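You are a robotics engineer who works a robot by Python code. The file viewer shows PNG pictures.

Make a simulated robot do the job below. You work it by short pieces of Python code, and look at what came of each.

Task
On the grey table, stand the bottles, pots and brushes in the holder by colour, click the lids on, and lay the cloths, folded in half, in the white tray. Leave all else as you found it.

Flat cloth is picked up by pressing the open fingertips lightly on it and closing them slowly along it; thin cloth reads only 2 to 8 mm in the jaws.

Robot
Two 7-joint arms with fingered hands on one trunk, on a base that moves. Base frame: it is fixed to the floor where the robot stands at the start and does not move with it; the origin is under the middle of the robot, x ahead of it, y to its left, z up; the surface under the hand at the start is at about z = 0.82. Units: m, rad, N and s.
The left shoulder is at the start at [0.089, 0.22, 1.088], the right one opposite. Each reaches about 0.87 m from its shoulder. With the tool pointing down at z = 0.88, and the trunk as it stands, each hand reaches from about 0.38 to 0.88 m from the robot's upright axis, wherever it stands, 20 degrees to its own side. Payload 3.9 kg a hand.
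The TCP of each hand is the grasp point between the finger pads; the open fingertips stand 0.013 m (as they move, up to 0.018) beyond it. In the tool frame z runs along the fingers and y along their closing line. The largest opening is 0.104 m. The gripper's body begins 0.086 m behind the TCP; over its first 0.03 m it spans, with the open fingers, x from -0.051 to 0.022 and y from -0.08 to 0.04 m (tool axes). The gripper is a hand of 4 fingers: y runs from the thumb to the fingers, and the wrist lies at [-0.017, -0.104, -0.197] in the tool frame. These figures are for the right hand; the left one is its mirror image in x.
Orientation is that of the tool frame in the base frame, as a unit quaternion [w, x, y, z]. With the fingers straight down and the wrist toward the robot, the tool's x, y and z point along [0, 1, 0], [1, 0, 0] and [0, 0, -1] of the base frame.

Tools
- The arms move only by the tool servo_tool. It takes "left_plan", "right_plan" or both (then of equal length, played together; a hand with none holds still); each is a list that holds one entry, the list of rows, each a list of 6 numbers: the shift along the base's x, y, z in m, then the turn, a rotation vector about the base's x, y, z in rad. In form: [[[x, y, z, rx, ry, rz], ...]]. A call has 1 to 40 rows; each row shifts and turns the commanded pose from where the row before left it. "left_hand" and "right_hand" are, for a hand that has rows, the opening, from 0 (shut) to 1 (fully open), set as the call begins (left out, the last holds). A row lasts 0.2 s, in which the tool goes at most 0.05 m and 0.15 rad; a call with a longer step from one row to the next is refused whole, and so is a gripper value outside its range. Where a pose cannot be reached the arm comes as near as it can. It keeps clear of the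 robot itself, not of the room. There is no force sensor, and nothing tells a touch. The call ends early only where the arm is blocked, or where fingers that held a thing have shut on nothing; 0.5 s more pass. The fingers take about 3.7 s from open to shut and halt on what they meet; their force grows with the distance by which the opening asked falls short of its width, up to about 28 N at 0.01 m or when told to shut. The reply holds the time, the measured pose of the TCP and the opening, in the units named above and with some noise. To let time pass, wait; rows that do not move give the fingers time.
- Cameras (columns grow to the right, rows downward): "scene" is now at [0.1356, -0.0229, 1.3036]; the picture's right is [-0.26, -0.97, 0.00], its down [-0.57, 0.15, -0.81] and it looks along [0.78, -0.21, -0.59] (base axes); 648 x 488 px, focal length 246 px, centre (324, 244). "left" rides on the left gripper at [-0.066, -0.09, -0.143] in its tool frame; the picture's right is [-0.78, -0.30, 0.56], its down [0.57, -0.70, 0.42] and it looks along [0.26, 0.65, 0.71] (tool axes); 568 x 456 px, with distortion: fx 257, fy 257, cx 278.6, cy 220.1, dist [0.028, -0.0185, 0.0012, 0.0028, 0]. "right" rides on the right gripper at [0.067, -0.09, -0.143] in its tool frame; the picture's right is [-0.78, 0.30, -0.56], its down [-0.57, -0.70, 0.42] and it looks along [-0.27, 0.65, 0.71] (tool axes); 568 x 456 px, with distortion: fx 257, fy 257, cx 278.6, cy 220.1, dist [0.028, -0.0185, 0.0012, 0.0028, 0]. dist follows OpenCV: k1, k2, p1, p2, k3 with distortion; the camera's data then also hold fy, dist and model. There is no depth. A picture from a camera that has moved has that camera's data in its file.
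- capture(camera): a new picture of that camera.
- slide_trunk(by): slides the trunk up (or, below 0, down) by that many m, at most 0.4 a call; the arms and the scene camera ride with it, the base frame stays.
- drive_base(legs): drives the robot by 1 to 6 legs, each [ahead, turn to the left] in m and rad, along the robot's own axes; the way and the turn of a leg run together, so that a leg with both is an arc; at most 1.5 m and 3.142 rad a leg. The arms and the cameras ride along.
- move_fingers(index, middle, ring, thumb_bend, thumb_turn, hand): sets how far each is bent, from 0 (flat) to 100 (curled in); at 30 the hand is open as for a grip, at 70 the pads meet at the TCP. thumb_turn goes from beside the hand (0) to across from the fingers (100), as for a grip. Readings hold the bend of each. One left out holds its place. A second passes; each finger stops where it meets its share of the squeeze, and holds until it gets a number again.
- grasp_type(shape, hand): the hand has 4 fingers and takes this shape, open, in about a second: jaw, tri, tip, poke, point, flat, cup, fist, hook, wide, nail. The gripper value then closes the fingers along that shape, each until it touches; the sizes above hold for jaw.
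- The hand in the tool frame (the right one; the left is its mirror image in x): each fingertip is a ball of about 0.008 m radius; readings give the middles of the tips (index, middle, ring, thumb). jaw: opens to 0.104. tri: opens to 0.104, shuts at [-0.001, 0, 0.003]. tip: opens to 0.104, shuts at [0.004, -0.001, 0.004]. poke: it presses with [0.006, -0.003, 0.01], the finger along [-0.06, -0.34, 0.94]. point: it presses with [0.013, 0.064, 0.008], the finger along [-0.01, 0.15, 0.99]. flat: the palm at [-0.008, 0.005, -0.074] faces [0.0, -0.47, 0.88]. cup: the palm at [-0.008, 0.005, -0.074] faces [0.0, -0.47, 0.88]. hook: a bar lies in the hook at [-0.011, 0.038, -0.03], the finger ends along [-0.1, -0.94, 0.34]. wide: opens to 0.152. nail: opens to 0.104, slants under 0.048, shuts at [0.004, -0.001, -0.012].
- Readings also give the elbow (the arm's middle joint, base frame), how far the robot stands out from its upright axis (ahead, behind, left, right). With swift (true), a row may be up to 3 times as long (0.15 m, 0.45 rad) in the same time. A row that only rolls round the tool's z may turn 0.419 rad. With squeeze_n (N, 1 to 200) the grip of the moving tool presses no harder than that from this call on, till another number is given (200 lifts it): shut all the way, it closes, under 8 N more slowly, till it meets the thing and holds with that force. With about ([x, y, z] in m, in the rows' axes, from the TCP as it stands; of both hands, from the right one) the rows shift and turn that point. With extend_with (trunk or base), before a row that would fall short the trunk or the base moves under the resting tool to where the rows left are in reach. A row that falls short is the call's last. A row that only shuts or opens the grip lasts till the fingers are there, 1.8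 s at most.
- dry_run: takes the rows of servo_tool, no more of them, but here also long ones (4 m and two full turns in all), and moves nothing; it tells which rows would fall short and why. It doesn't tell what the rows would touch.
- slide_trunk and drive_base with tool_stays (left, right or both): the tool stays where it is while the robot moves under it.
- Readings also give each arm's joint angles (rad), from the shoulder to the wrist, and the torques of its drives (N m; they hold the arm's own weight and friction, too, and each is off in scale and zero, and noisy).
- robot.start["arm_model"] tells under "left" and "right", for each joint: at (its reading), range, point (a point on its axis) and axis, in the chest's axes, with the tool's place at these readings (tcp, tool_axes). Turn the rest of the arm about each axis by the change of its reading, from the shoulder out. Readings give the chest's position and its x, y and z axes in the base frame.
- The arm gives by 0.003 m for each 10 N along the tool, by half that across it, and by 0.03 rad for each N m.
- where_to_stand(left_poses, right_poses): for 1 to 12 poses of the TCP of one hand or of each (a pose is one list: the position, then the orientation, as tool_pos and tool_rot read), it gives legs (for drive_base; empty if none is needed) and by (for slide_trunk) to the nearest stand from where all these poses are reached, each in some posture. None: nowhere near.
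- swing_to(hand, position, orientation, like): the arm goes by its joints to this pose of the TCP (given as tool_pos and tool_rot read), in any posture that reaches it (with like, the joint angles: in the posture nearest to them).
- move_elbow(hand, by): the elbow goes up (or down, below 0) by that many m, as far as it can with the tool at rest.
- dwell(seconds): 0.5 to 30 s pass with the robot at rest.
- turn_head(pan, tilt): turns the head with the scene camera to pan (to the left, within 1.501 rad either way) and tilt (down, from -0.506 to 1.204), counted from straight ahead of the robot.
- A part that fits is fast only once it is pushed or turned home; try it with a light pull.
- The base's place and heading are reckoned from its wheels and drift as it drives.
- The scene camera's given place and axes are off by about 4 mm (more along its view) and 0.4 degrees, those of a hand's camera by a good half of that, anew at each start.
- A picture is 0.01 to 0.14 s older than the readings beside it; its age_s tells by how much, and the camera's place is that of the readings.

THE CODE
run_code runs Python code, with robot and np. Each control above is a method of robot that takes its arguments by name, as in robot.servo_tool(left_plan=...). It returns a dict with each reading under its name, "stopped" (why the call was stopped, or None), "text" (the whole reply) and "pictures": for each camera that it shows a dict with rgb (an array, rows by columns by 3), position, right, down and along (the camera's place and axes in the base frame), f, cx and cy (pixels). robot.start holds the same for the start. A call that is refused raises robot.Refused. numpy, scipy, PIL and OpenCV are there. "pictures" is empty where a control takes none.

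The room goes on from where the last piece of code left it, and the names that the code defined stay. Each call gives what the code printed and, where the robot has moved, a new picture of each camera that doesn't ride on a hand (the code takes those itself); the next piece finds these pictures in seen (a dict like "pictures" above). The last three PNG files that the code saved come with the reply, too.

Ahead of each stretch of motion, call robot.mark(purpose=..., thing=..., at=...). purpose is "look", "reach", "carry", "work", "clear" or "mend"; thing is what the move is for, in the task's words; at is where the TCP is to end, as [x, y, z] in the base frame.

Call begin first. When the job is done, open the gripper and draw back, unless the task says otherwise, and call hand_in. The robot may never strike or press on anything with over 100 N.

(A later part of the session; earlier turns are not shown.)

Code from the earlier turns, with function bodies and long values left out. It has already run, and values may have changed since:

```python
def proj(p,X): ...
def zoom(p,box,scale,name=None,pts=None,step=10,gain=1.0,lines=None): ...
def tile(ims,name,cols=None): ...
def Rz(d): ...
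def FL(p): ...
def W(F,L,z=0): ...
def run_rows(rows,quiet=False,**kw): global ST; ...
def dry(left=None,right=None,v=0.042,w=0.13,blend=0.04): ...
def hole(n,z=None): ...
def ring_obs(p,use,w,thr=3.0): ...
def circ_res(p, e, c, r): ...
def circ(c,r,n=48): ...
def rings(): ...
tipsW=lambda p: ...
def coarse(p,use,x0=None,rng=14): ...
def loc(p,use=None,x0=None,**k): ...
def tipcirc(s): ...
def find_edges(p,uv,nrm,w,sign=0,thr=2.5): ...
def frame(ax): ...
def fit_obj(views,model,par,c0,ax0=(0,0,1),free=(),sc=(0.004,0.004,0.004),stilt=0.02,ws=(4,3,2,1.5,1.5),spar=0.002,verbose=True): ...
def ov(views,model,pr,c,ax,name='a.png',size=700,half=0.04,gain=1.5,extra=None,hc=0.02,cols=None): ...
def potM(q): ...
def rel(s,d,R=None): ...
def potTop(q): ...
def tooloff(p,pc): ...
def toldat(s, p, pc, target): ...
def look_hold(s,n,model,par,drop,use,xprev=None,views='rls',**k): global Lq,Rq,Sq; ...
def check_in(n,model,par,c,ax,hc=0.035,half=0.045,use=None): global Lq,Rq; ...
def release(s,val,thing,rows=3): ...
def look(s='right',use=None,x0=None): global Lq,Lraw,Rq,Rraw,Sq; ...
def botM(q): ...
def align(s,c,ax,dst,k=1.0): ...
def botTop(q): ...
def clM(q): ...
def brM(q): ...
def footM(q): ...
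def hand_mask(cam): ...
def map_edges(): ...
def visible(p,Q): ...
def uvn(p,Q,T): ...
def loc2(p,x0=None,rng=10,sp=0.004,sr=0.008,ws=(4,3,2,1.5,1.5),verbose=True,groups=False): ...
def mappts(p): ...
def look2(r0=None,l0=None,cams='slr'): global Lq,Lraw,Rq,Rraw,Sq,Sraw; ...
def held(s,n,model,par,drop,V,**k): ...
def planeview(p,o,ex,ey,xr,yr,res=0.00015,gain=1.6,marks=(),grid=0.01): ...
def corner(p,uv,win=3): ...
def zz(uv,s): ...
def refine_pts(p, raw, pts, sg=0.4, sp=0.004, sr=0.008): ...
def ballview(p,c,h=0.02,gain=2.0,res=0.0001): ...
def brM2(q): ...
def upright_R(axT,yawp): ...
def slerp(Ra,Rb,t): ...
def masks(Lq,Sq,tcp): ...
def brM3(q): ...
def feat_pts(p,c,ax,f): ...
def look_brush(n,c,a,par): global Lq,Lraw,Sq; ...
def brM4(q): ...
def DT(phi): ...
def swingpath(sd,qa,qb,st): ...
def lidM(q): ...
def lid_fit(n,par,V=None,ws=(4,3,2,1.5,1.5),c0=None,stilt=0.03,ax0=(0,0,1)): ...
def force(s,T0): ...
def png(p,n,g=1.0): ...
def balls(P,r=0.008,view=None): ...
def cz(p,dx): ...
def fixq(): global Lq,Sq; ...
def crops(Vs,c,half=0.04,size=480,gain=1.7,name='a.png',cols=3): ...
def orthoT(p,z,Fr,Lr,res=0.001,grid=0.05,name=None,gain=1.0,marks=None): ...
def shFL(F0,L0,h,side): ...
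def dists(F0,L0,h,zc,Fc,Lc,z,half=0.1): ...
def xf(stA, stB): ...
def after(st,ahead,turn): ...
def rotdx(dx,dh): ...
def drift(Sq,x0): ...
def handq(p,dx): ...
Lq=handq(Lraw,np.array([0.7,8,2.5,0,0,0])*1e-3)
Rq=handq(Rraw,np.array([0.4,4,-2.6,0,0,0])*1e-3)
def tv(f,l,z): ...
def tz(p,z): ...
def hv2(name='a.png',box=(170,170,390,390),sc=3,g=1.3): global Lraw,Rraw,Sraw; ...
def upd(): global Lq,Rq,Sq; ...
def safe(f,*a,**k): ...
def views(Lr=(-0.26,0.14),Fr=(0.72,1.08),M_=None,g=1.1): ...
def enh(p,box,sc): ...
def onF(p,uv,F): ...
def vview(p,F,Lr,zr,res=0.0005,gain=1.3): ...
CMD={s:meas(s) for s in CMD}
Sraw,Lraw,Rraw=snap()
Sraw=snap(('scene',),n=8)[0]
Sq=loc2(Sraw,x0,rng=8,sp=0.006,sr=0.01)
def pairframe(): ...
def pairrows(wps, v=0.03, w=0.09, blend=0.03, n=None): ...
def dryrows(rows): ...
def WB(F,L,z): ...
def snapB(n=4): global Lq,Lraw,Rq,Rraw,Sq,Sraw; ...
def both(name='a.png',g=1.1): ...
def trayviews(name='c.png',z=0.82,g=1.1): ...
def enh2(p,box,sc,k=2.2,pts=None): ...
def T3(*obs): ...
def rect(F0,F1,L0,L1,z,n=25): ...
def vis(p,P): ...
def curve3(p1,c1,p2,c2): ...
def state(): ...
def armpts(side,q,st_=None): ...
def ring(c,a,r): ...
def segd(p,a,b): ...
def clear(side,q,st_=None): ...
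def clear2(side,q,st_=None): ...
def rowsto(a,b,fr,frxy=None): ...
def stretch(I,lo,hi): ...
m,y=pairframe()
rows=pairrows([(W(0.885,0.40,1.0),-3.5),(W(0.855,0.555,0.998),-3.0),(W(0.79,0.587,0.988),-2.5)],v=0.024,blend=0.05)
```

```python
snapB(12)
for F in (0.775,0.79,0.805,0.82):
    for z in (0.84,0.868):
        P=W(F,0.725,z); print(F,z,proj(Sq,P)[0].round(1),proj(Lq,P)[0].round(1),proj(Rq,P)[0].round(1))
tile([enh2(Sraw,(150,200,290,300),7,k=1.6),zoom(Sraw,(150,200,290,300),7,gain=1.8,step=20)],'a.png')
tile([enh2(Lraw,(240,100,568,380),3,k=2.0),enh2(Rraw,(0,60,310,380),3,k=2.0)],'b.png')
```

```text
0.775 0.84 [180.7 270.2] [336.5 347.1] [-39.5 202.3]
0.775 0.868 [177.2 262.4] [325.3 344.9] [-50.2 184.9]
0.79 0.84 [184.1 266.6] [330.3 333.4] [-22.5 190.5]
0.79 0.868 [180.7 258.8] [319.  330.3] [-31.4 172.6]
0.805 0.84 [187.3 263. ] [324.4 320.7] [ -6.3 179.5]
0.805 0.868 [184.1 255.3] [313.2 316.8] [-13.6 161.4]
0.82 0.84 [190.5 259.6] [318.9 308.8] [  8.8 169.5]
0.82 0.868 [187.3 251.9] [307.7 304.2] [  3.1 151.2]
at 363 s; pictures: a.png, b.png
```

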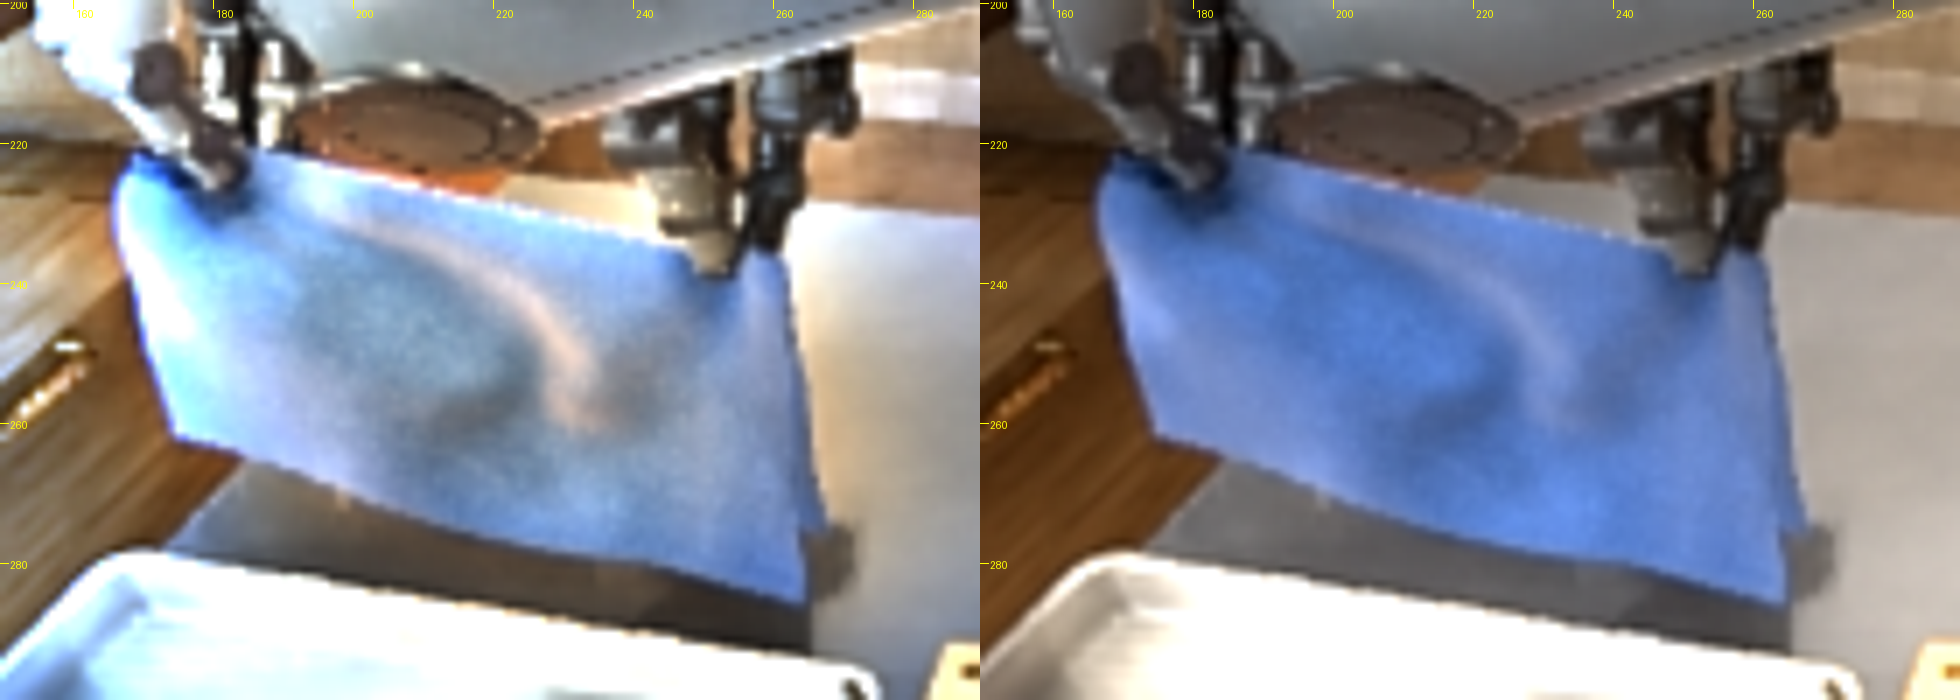

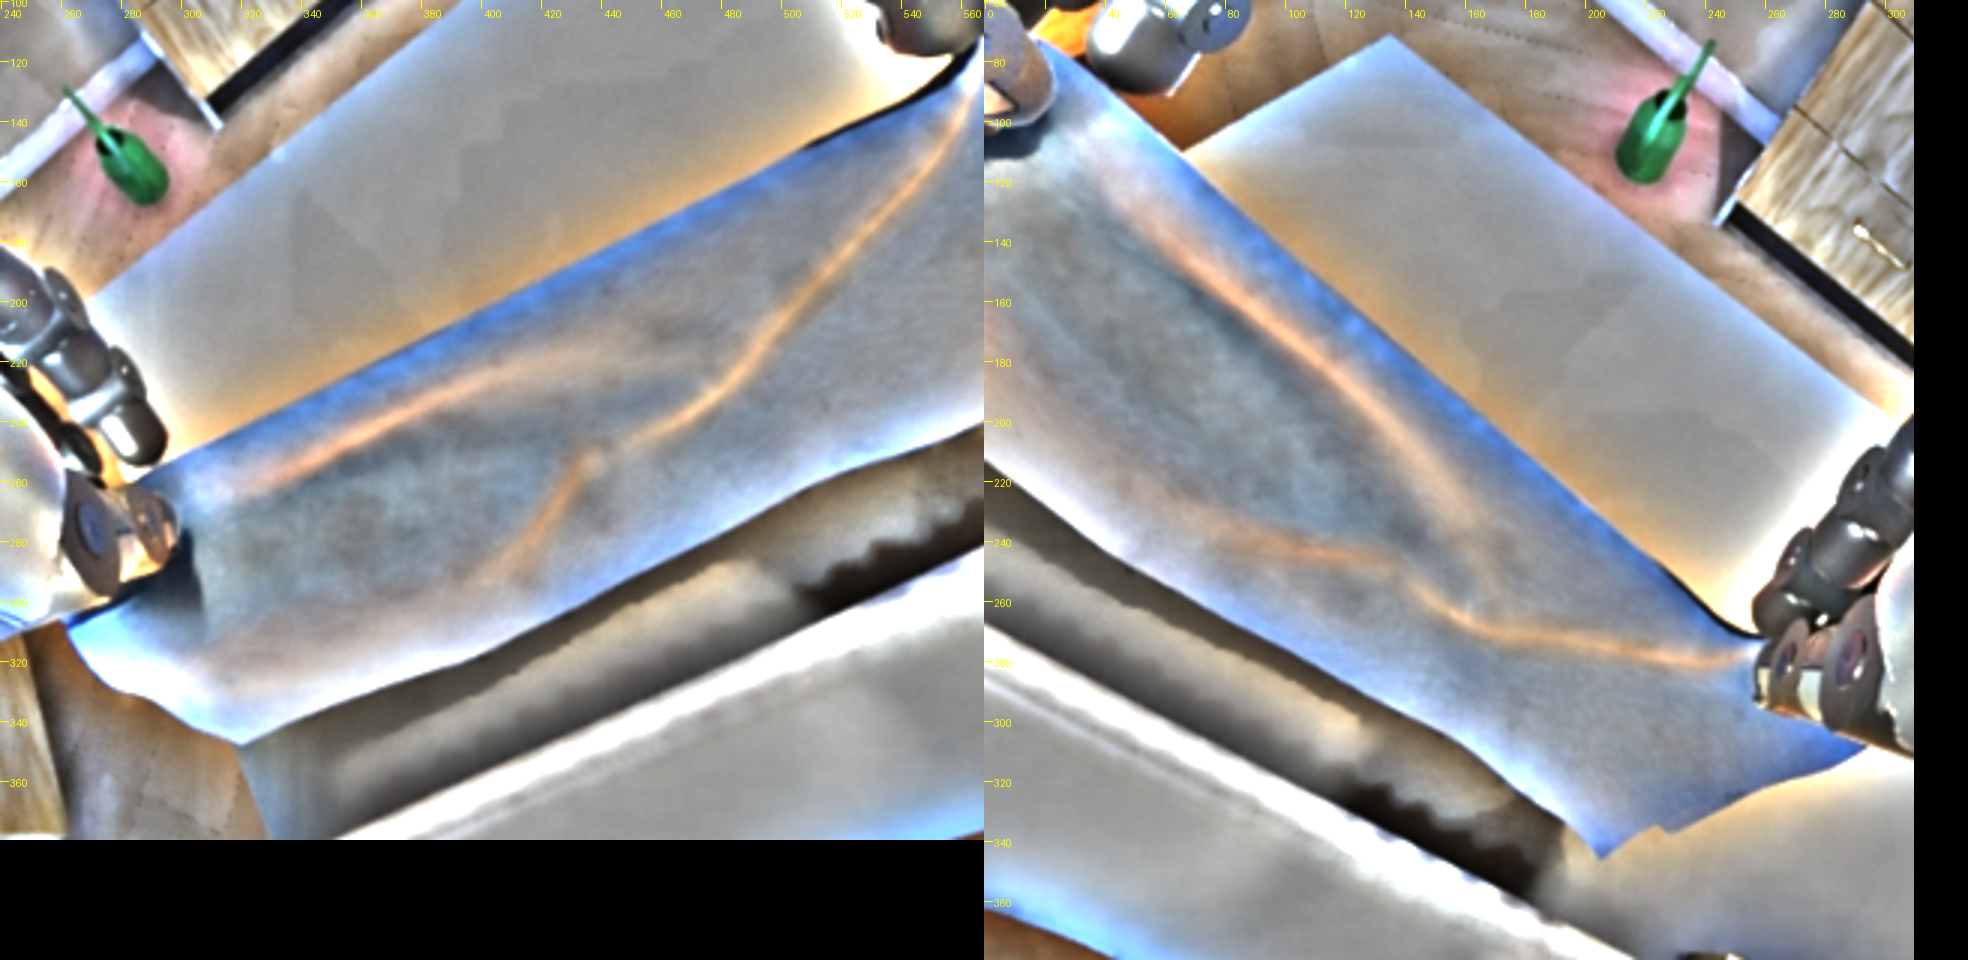

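```python
robot.mark(purpose="carry",thing="blue cloth",at=W(0.615,0.587,0.863).tolist())
rows=pairrows([(W(0.782,0.585,0.955),-2.5),(W(0.745,0.584,0.928),-2.5),(W(0.70,0.585,0.918),-2.5),(W(0.658,0.586,0.905),-2.5)],v=0.016,blend=0.02)
safe(run_rows,rows)
state()
snapB(4); both('b.png'); trayviews('a.png',z=0.826)
```

```text
left [0.849  0.4199 0.9027] err mm [-0.   0.5  0.1] rot [-0.006  0.001 -0.001] gap 0.0058 q [ 1.46  1.52 -1.52  2.08  1.37 -0.74  0.58] elbow [0.45 0.64 1.16]
right [0.7815 0.2505 0.9087] err mm [0.4 0.4 1.2] rot [-0.001  0.002 -0.002] gap 0.0 q [ 2.04  0.6  -1.78  1.99  1.38 -1.4   2.25] elbow [ 0.64 -0.05  1.24]
t 365.6 stopped None chest z 1.0769
left [ 7.  -0.4 -2.5] 0.0058 [63.0, 70.0, 100.0, 71.0, 100.0] [[-0.0075, 0.0194, 0.0033], [0.0105, 0.0063, 0.0038], [-0.0013, -0.0026, 0.0021]]
right [-1.7  1.7  1.8] 0.0 [70.0, 71.0, 100.0, 70.0, 100.0] [[0.0074, 0.0018, 0.004], [-0.0108, 0.001, 0.004], [-0.0007, -0.0105, 0.0043]]
at 366 s; pictures: scene, b.png, a.png
```

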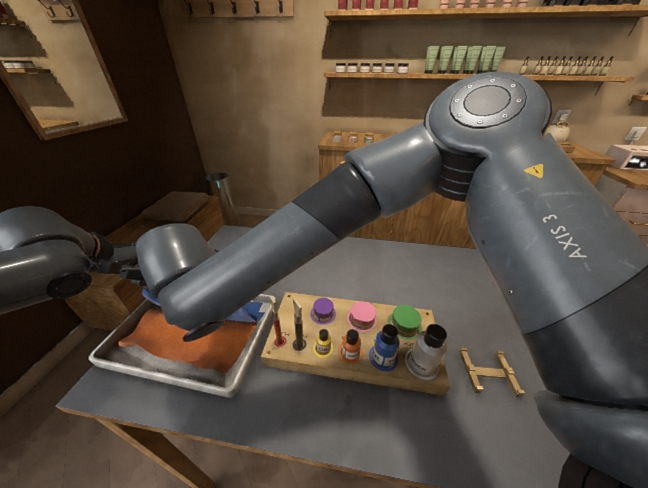

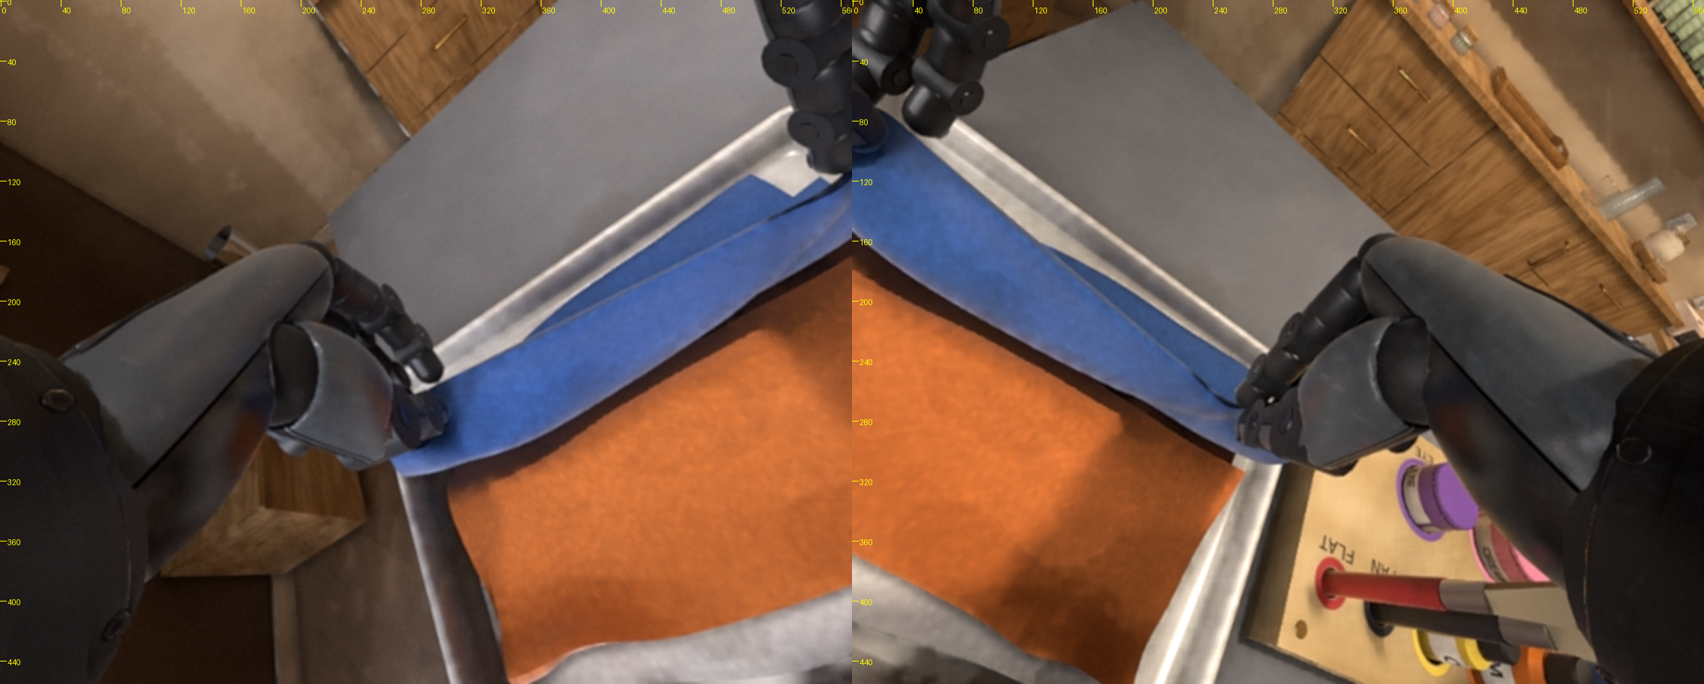

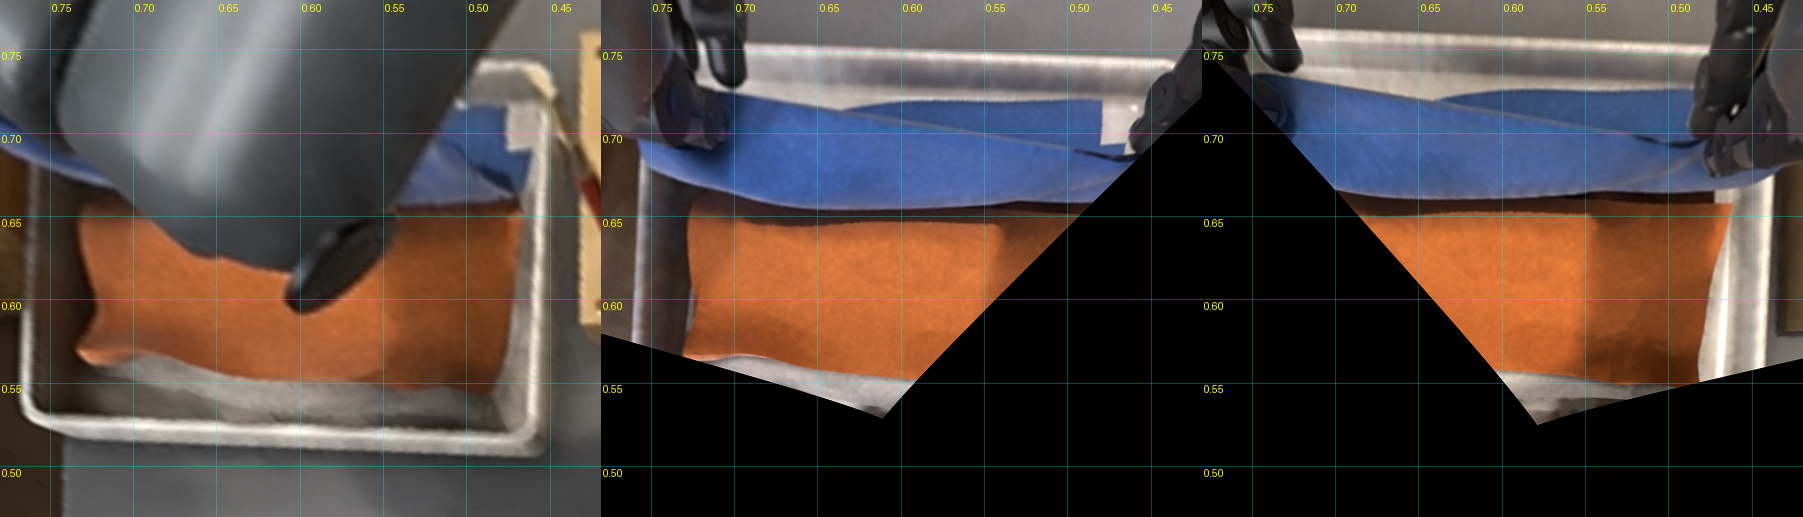

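```python
rows=pairrows([(W(0.636,0.587,0.886),-2.5),(W(0.618,0.588,0.867),-2.5)],v=0.011,blend=0.01)
safe(run_rows,rows)
state()
snapB(4); both('b.png'); trayviews('a.png',z=0.826)
```

```text
left [0.8123 0.4348 0.8651] err mm [0.4 0.2 0.6] rot [ 0.002  0.001 -0.001] gap 0.0058 q [ 1.37  1.62 -1.56  2.2   1.23 -0.66  0.64] elbow [0.42 0.65 1.15]
right [0.7443 0.2658 0.8704] err mm [0.3 0.6 1. ] rot [-0.001  0.002 -0.004] gap 0.0 q [ 2.01  0.51 -1.79  2.04  1.34 -1.42  2.39] elbow [ 0.64 -0.03  1.23]
t 367.3 stopped None chest z 1.0769
left [ 2.3  1.7 -3.9] 0.0058 [63.0, 70.0, 100.0, 71.0, 100.0] [[-0.0075, 0.0194, 0.0033], [0.0105, 0.0063, 0.0038], [-0.0022, -0.0019, 0.0017]]
right [-3.5 -0.5  2.7] 0.0 [70.0, 71.0, 100.0, 70.0, 100.0] [[0.0074, 0.0018, 0.004], [-0.0108, 0.001, 0.004], [-0.0007, -0.0105, 0.0043]]
at 367 s; pictures: scene, b.png, a.png
```

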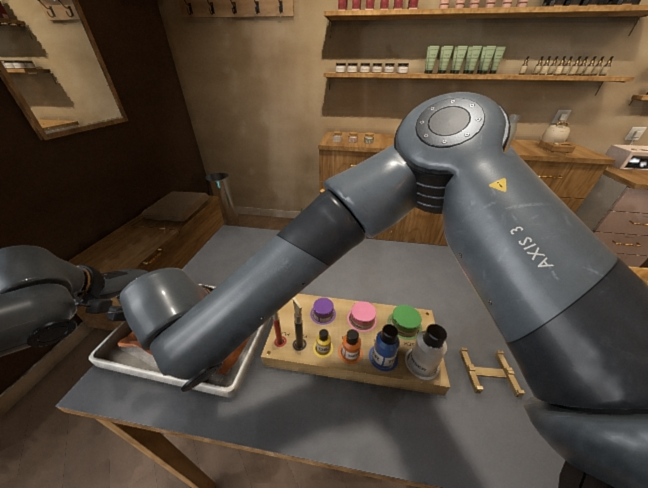

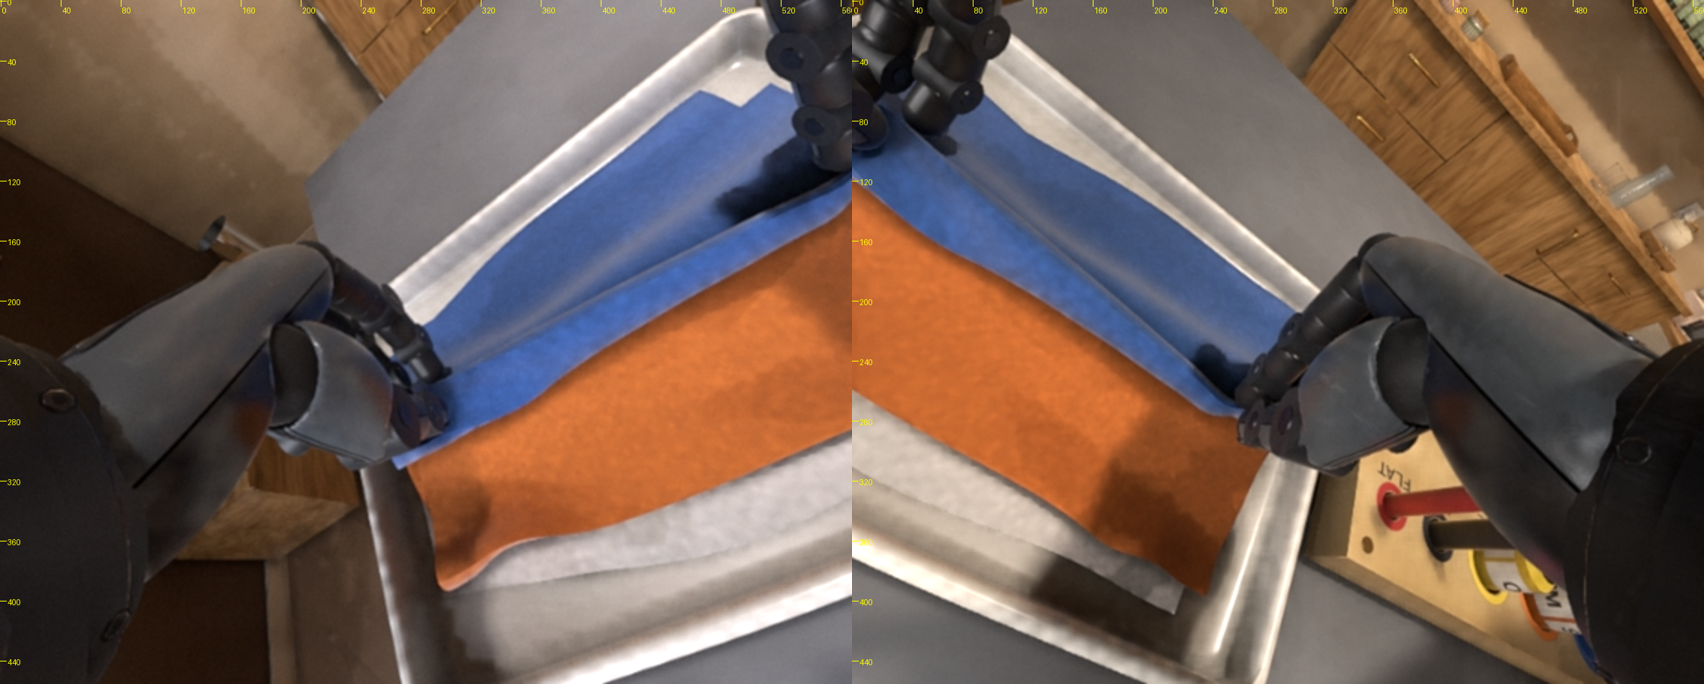

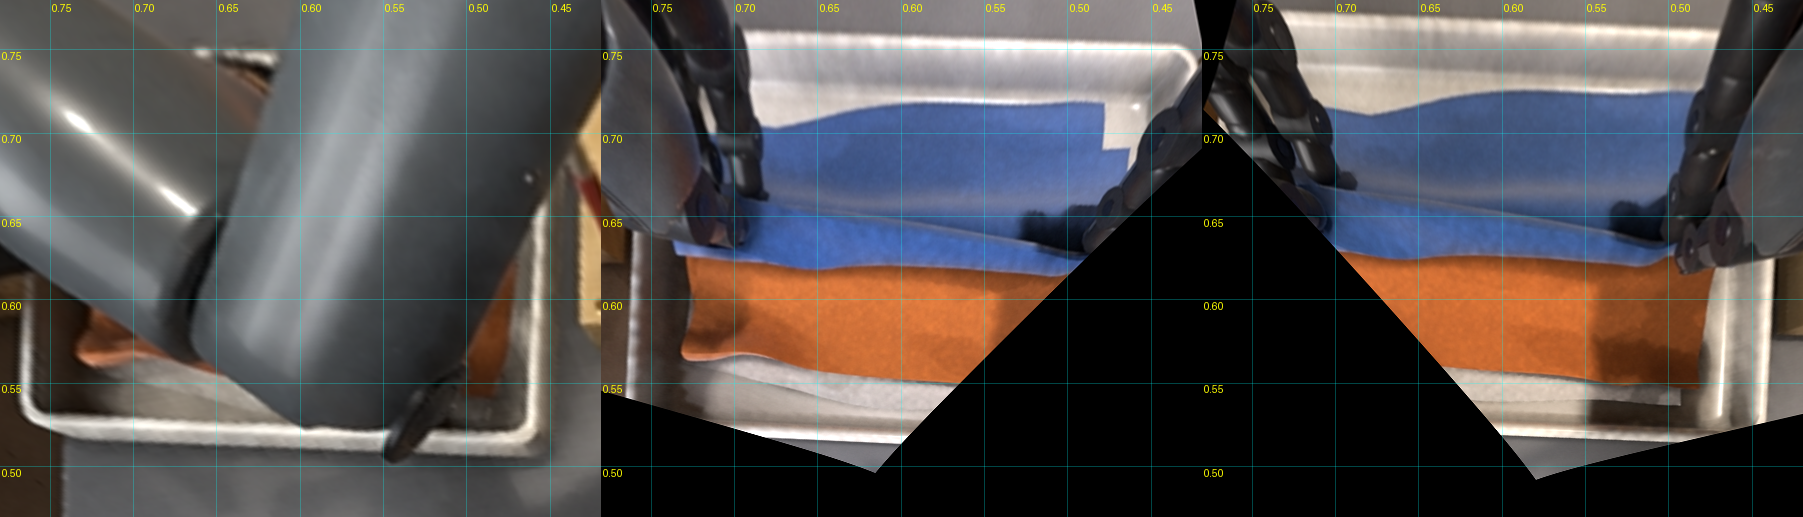

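```python
rows=pairrows([(W(0.603,0.588,0.860),-0.5)],v=0.006,blend=0.005)
safe(run_rows,rows)
snapB(3); trayviews('c.png',z=0.826)
robot.mark(purpose="clear",thing="blue cloth",at=W(0.597,0.588,0.865).tolist())
z=np.zeros((5,6)); z[2:,:3]=tv(-0.002,0,0.0015)
safe(run_rows,{'left':z,'right':z},left_hand=0.2,right_hand=0.2)
state()
snapB(4); both('b.png'); trayviews('a.png',z=0.826)
```

```text
left [0.7948 0.4407 0.8579] err mm [-0.   0.   0.4] rot [ 0.002  0.001 -0.003] gap 0.0058 q [ 1.33  1.67 -1.56  2.26  1.15 -0.65  0.72] elbow [0.41 0.65 1.15]
right [0.7334 0.2697 0.8634] err mm [0.6 0.7 1. ] rot [-0.001  0.002  0.003] gap 0.0 q [ 2.02  0.49 -1.81  2.06  1.32 -1.4   2.4 ] elbow [ 0.64 -0.02  1.23]
t 368.7 stopped None chest z 1.0769
left [0.7894 0.4439 0.8629] err mm [0.2 1.3 0.9] rot [ 0.002  0.001 -0.   ] gap 0.0227 q [ 1.34  1.7  -1.56  2.28  1.17 -0.65  0.7 ] elbow [0.4  0.66 1.16]
right [0.7273 0.2711 0.8681] err mm [0.1 0.1 1.2] rot [-0.001  0.002  0.003] gap 0.0221 q [ 2.02  0.5  -1.79  2.08  1.33 -1.41  2.41] elbow [ 0.64 -0.02  1.23]
t 370.9 stopped None chest z 1.0769
left [ 4.2 -1.2 -5.5] 0.0227 [62.0, 62.0, 95.0, 61.0, 100.0] [[-0.0083, 0.0199, 0.0041], [0.0107, 0.0187, 0.0035], [-0.0002, -0.0189, 0.0023]]
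right [-2.7 -0.4  3.3] 0.0221 [62.0, 62.0, 95.0, 61.0, 100.0] [[0.0078, 0.0177, 0.0041], [-0.0107, 0.0177, 0.0042], [-0.0001, -0.0188, 0.0034]]
at 371 s; pictures: scene, c.png, b.png, a.png
```

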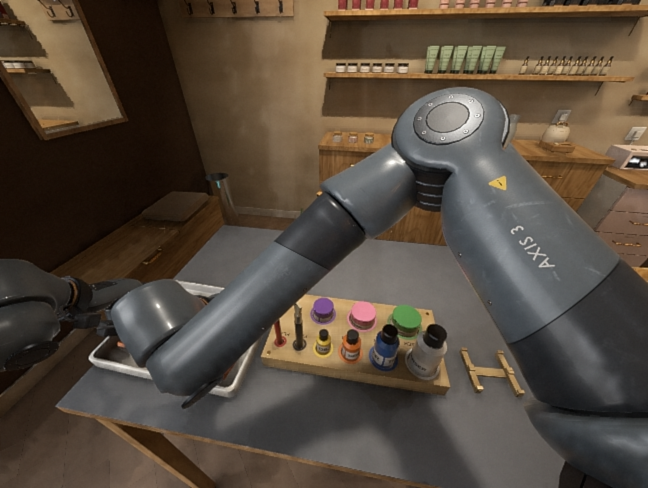

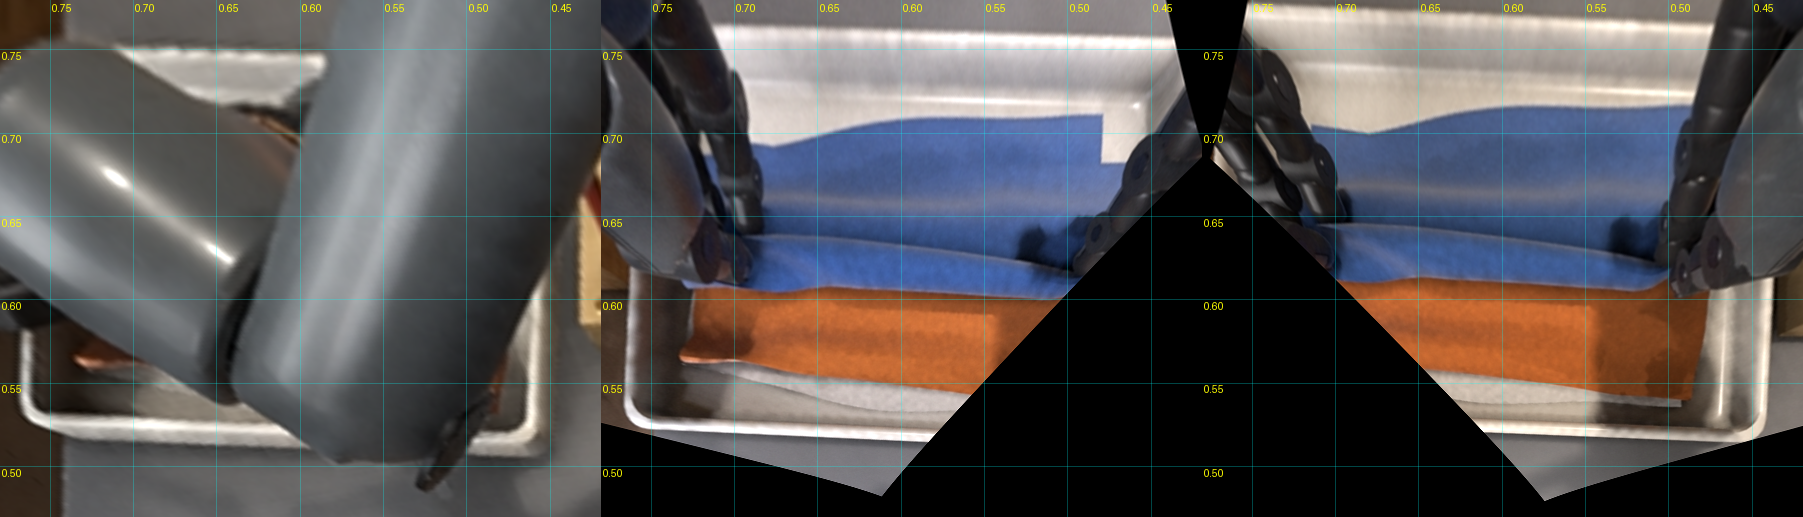

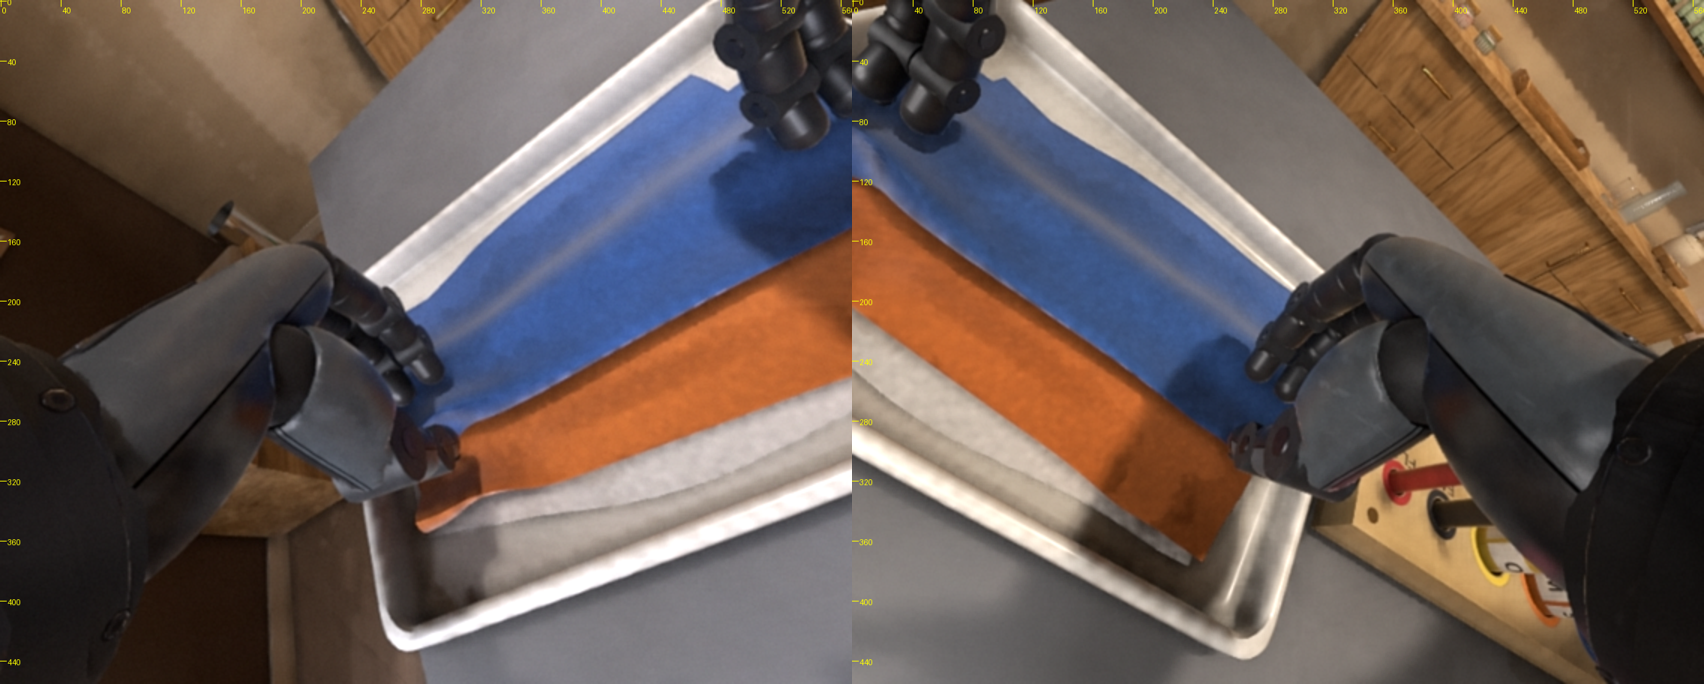

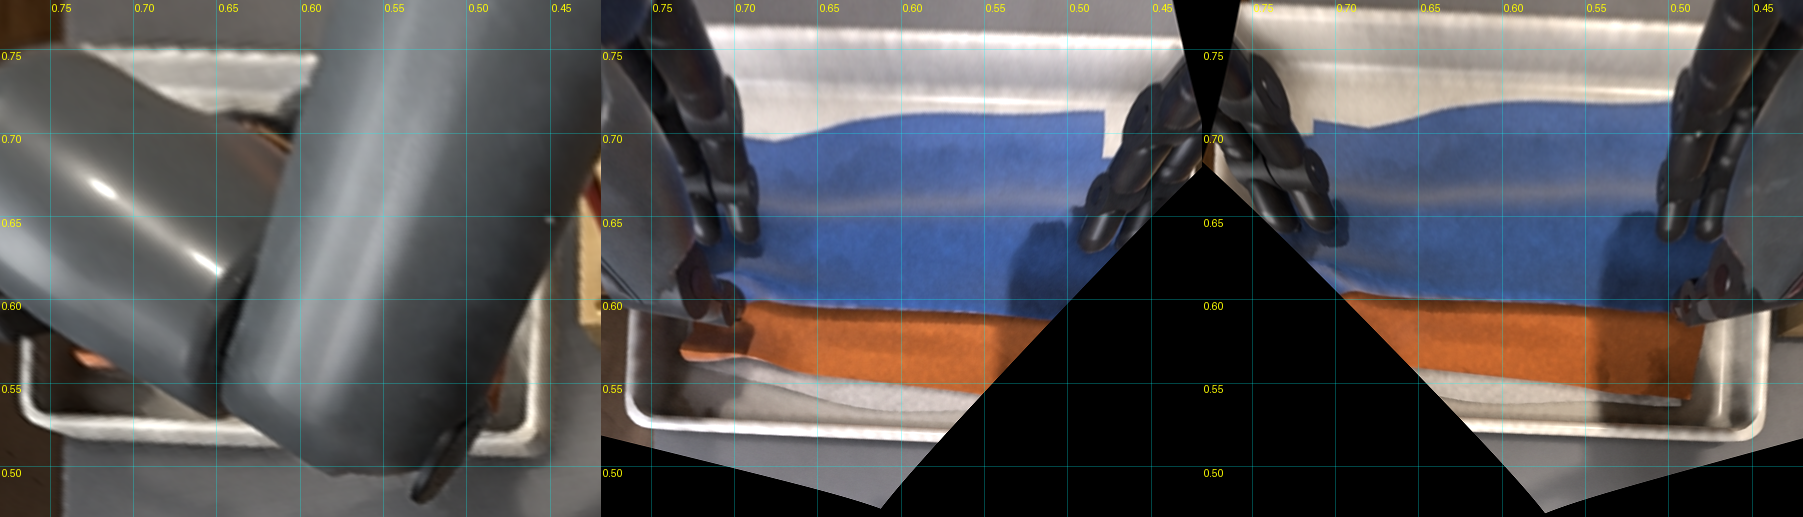

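```python
robot.mark(purpose="clear",thing="blue cloth",at=W(0.585,0.59,0.97).tolist())
rows=pairrows([(W(0.588,0.588,0.878),-0.5),(W(0.584,0.59,0.905),-0.5),(W(0.585,0.595,0.97),-0.5)],v=0.02,blend=0.01)
safe(run_rows,rows)
snapB(8); both('b.png'); trayviews('a.png',z=0.828)
```

```text
left [0.7808 0.4536 0.9678] err mm [0.6 0.4 0.3] rot [ 0.002  0.001 -0.   ] gap 0.0227 q [ 1.5   1.82 -1.39  2.29  1.56 -0.86  0.49] elbow [0.37 0.65 1.18]
right [0.7193 0.2823 0.9734] err mm [1.1 0.7 1. ] rot [ 0.     0.003 -0.   ] gap 0.0221 q [ 2.15  0.59 -1.61  2.05  1.55 -1.53  2.26] elbow [ 0.62 -0.04  1.27]
t 372.9 stopped None chest z 1.0759
at 373 s; pictures: scene, b.png, a.png
```

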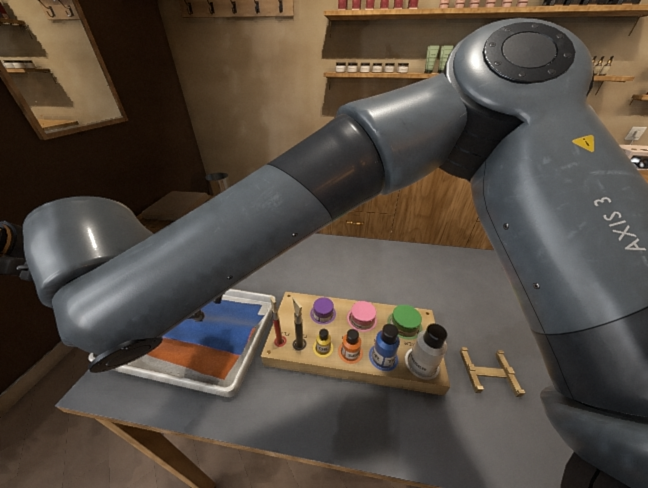

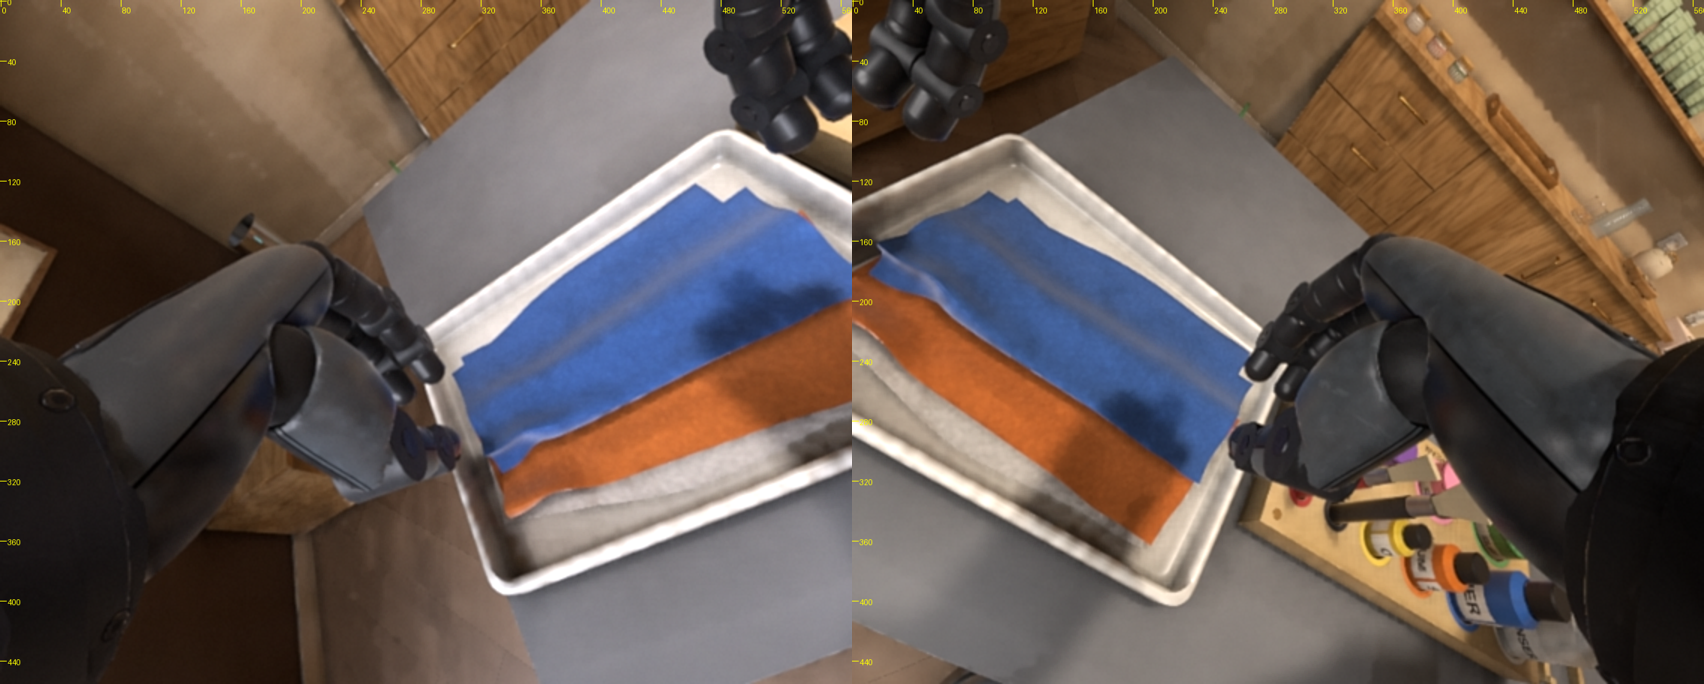

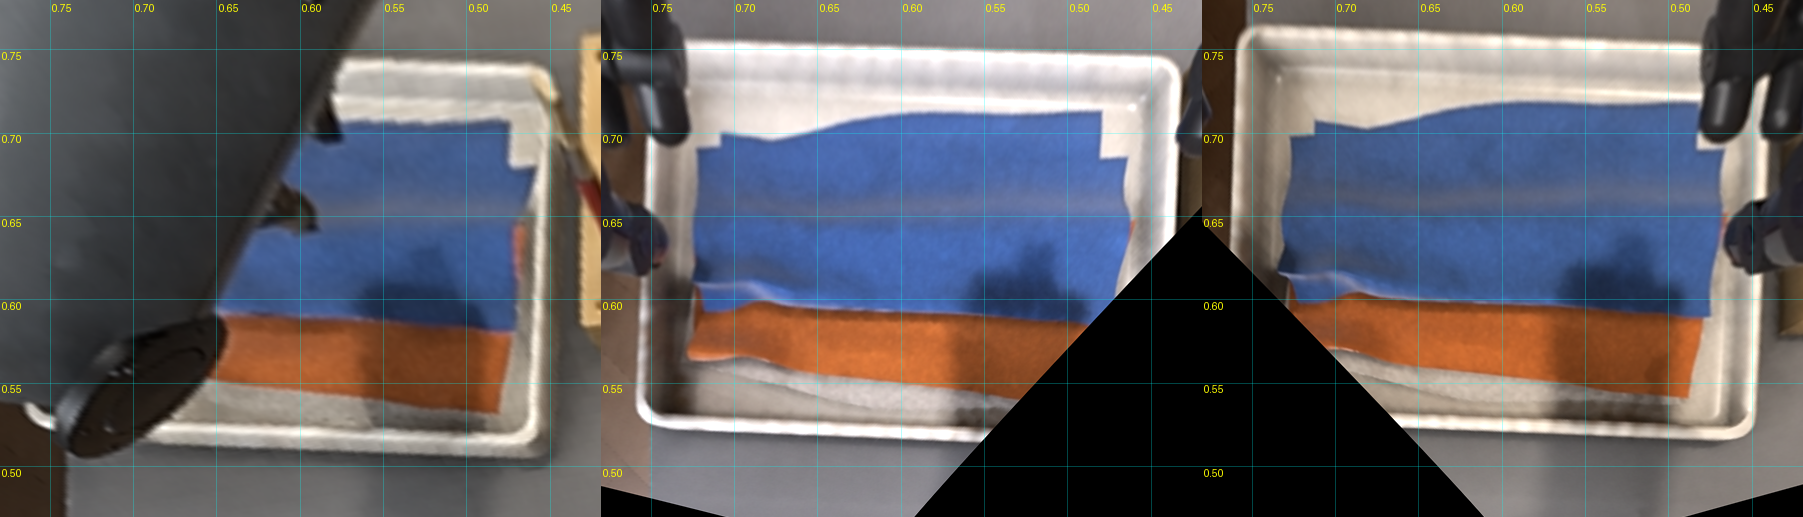

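```python
snapB(12)
tile([zoom(Lraw,(285,220,405,360),7,gain=1.5,step=10),zoom(Rraw,(0,110,140,250),7,gain=1.6,step=10)],'a.png')
Lprev,Rprev=Lq,Rq
```

```text
at 373 s; pictures: a.png
```

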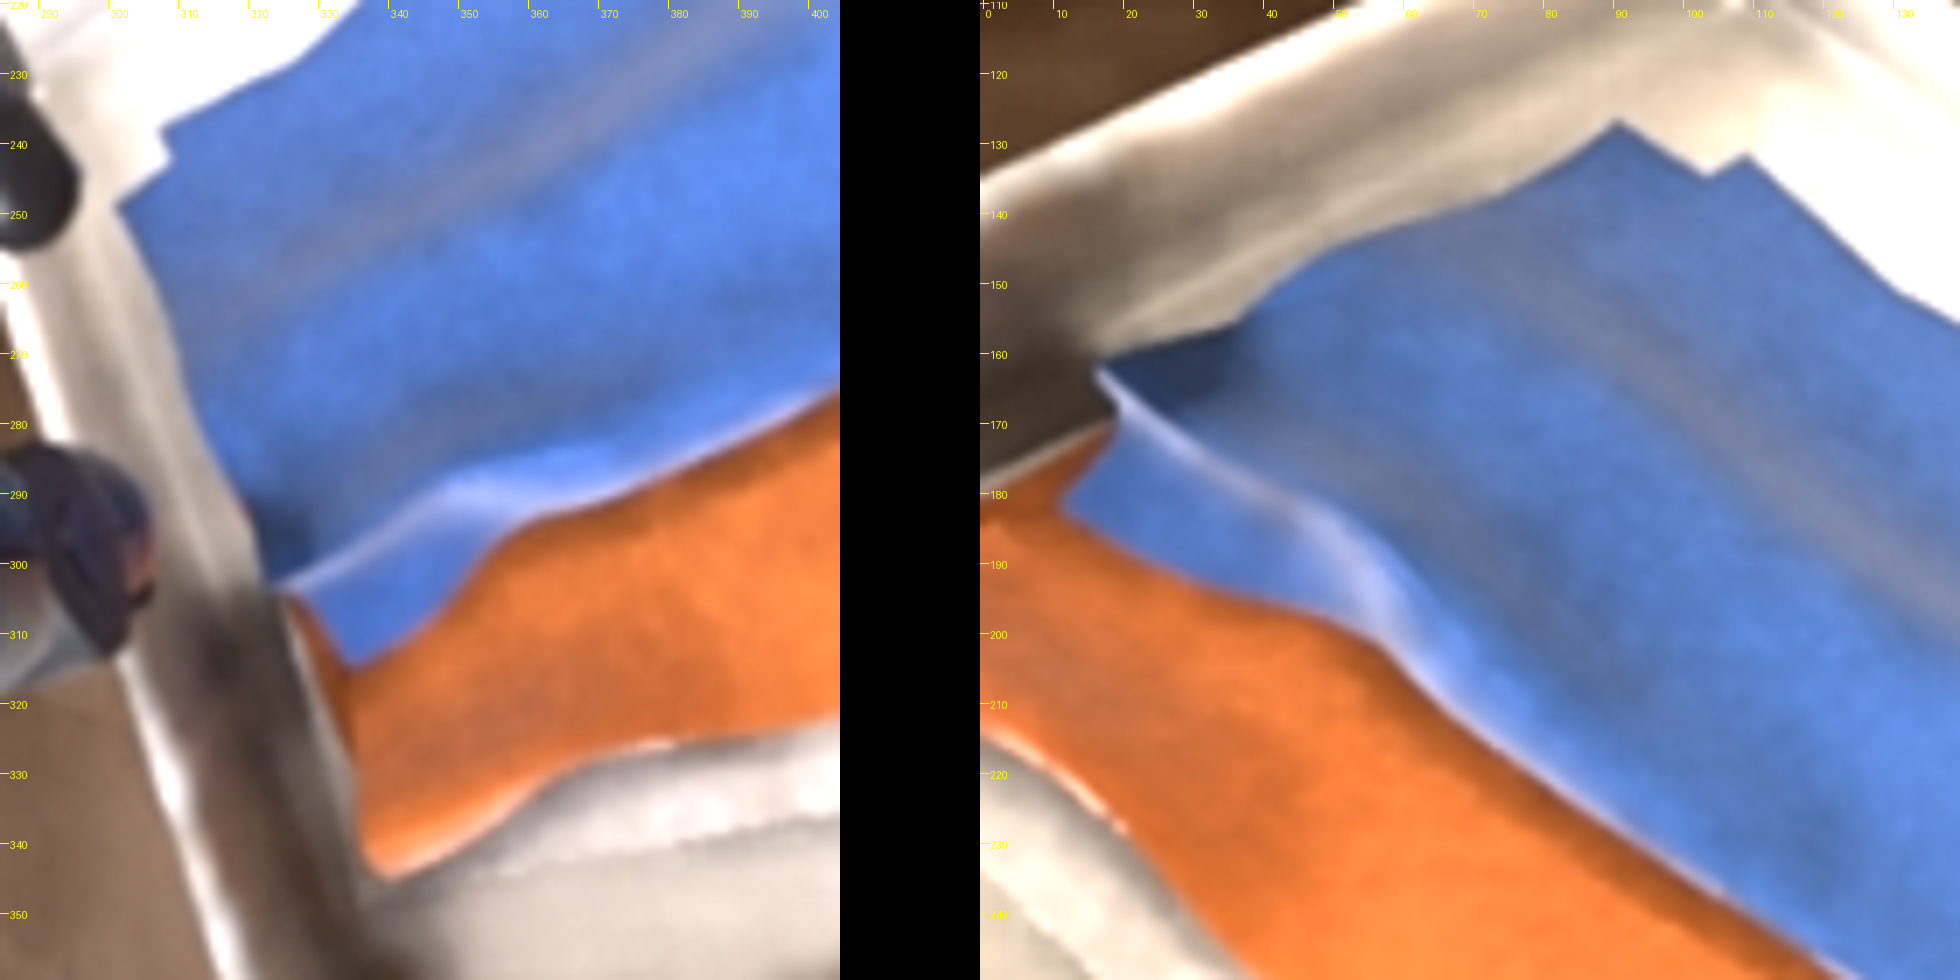

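```python
print(T3((Lq,(322,304)),(Rq,(17,162.5))),T3((Lq,(335,315)),(Rq,(11,182))),T3((Lq,(301,249)),(Rq,(91,127))))
Rp=[(W(0.56,0.49,1.035),None),(W(0.55,0.33,1.06),None),(W(0.55,0.10,1.05),None)]
dry(right=Rp)
```

```text
[0.6001 0.7147 0.8627 0.0023] [0.5883 0.7106 0.8508 0.0023] [0.6817 0.7166 0.8469 0.0028]
13 rows: right hand would fall short: row 6, 7, 8, 9, 10, 11, 12, 13 (row 6: joint 4, 6 at its end (1 is at the shoulder); short by 0.011 m and 0.0 rad; the last pose is in reach with the trunk moved by -0.05 m; with extend_with the robot looks for a place from which the rows are in reach)
right fingertips at the last pose, as now bent (base frame): [[0.572, -0.086, 1.047], [0.566, -0.104, 1.047], [0.536, -0.114, 1.105], [0.534, -0.082, 1.048]]
at 373 s; pictures: scene
```

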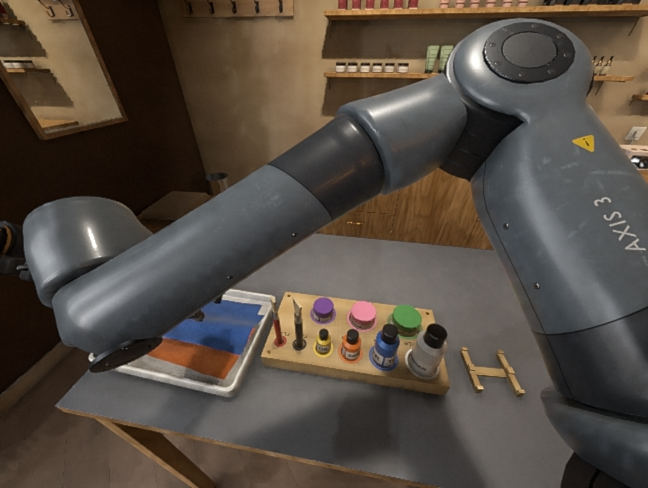

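```python
R0=CMD['right'][1]
Rp=[(W(0.63,0.47,1.04),Rz(-3)@R0),(W(0.71,0.29,1.05),Rz(-12)@R0),(W(0.72,0.08,1.04),Rz(-25)@R0),(W(0.66,-0.08,1.02),Rz(-38)@R0)]
dry(right=Rp)
```

```text
18 rows: right hand would fall short: row 11, 12, 13, 14, 15, 16, 17, 18 (row 11: joint 1, 3, 4 at its end (1 is at the shoulder); short by 0.031 m and 0.035 rad; another posture of the arm reaches the last pose; with extend_with the robot looks for a place from which the rows are in reach)
right fingertips at the last pose, as now bent (base frame): [[0.613, -0.305, 1.017], [0.597, -0.315, 1.017], [0.568, -0.305, 1.075], [0.586, -0.278, 1.018]]
at 373 s; pictures: scene
```

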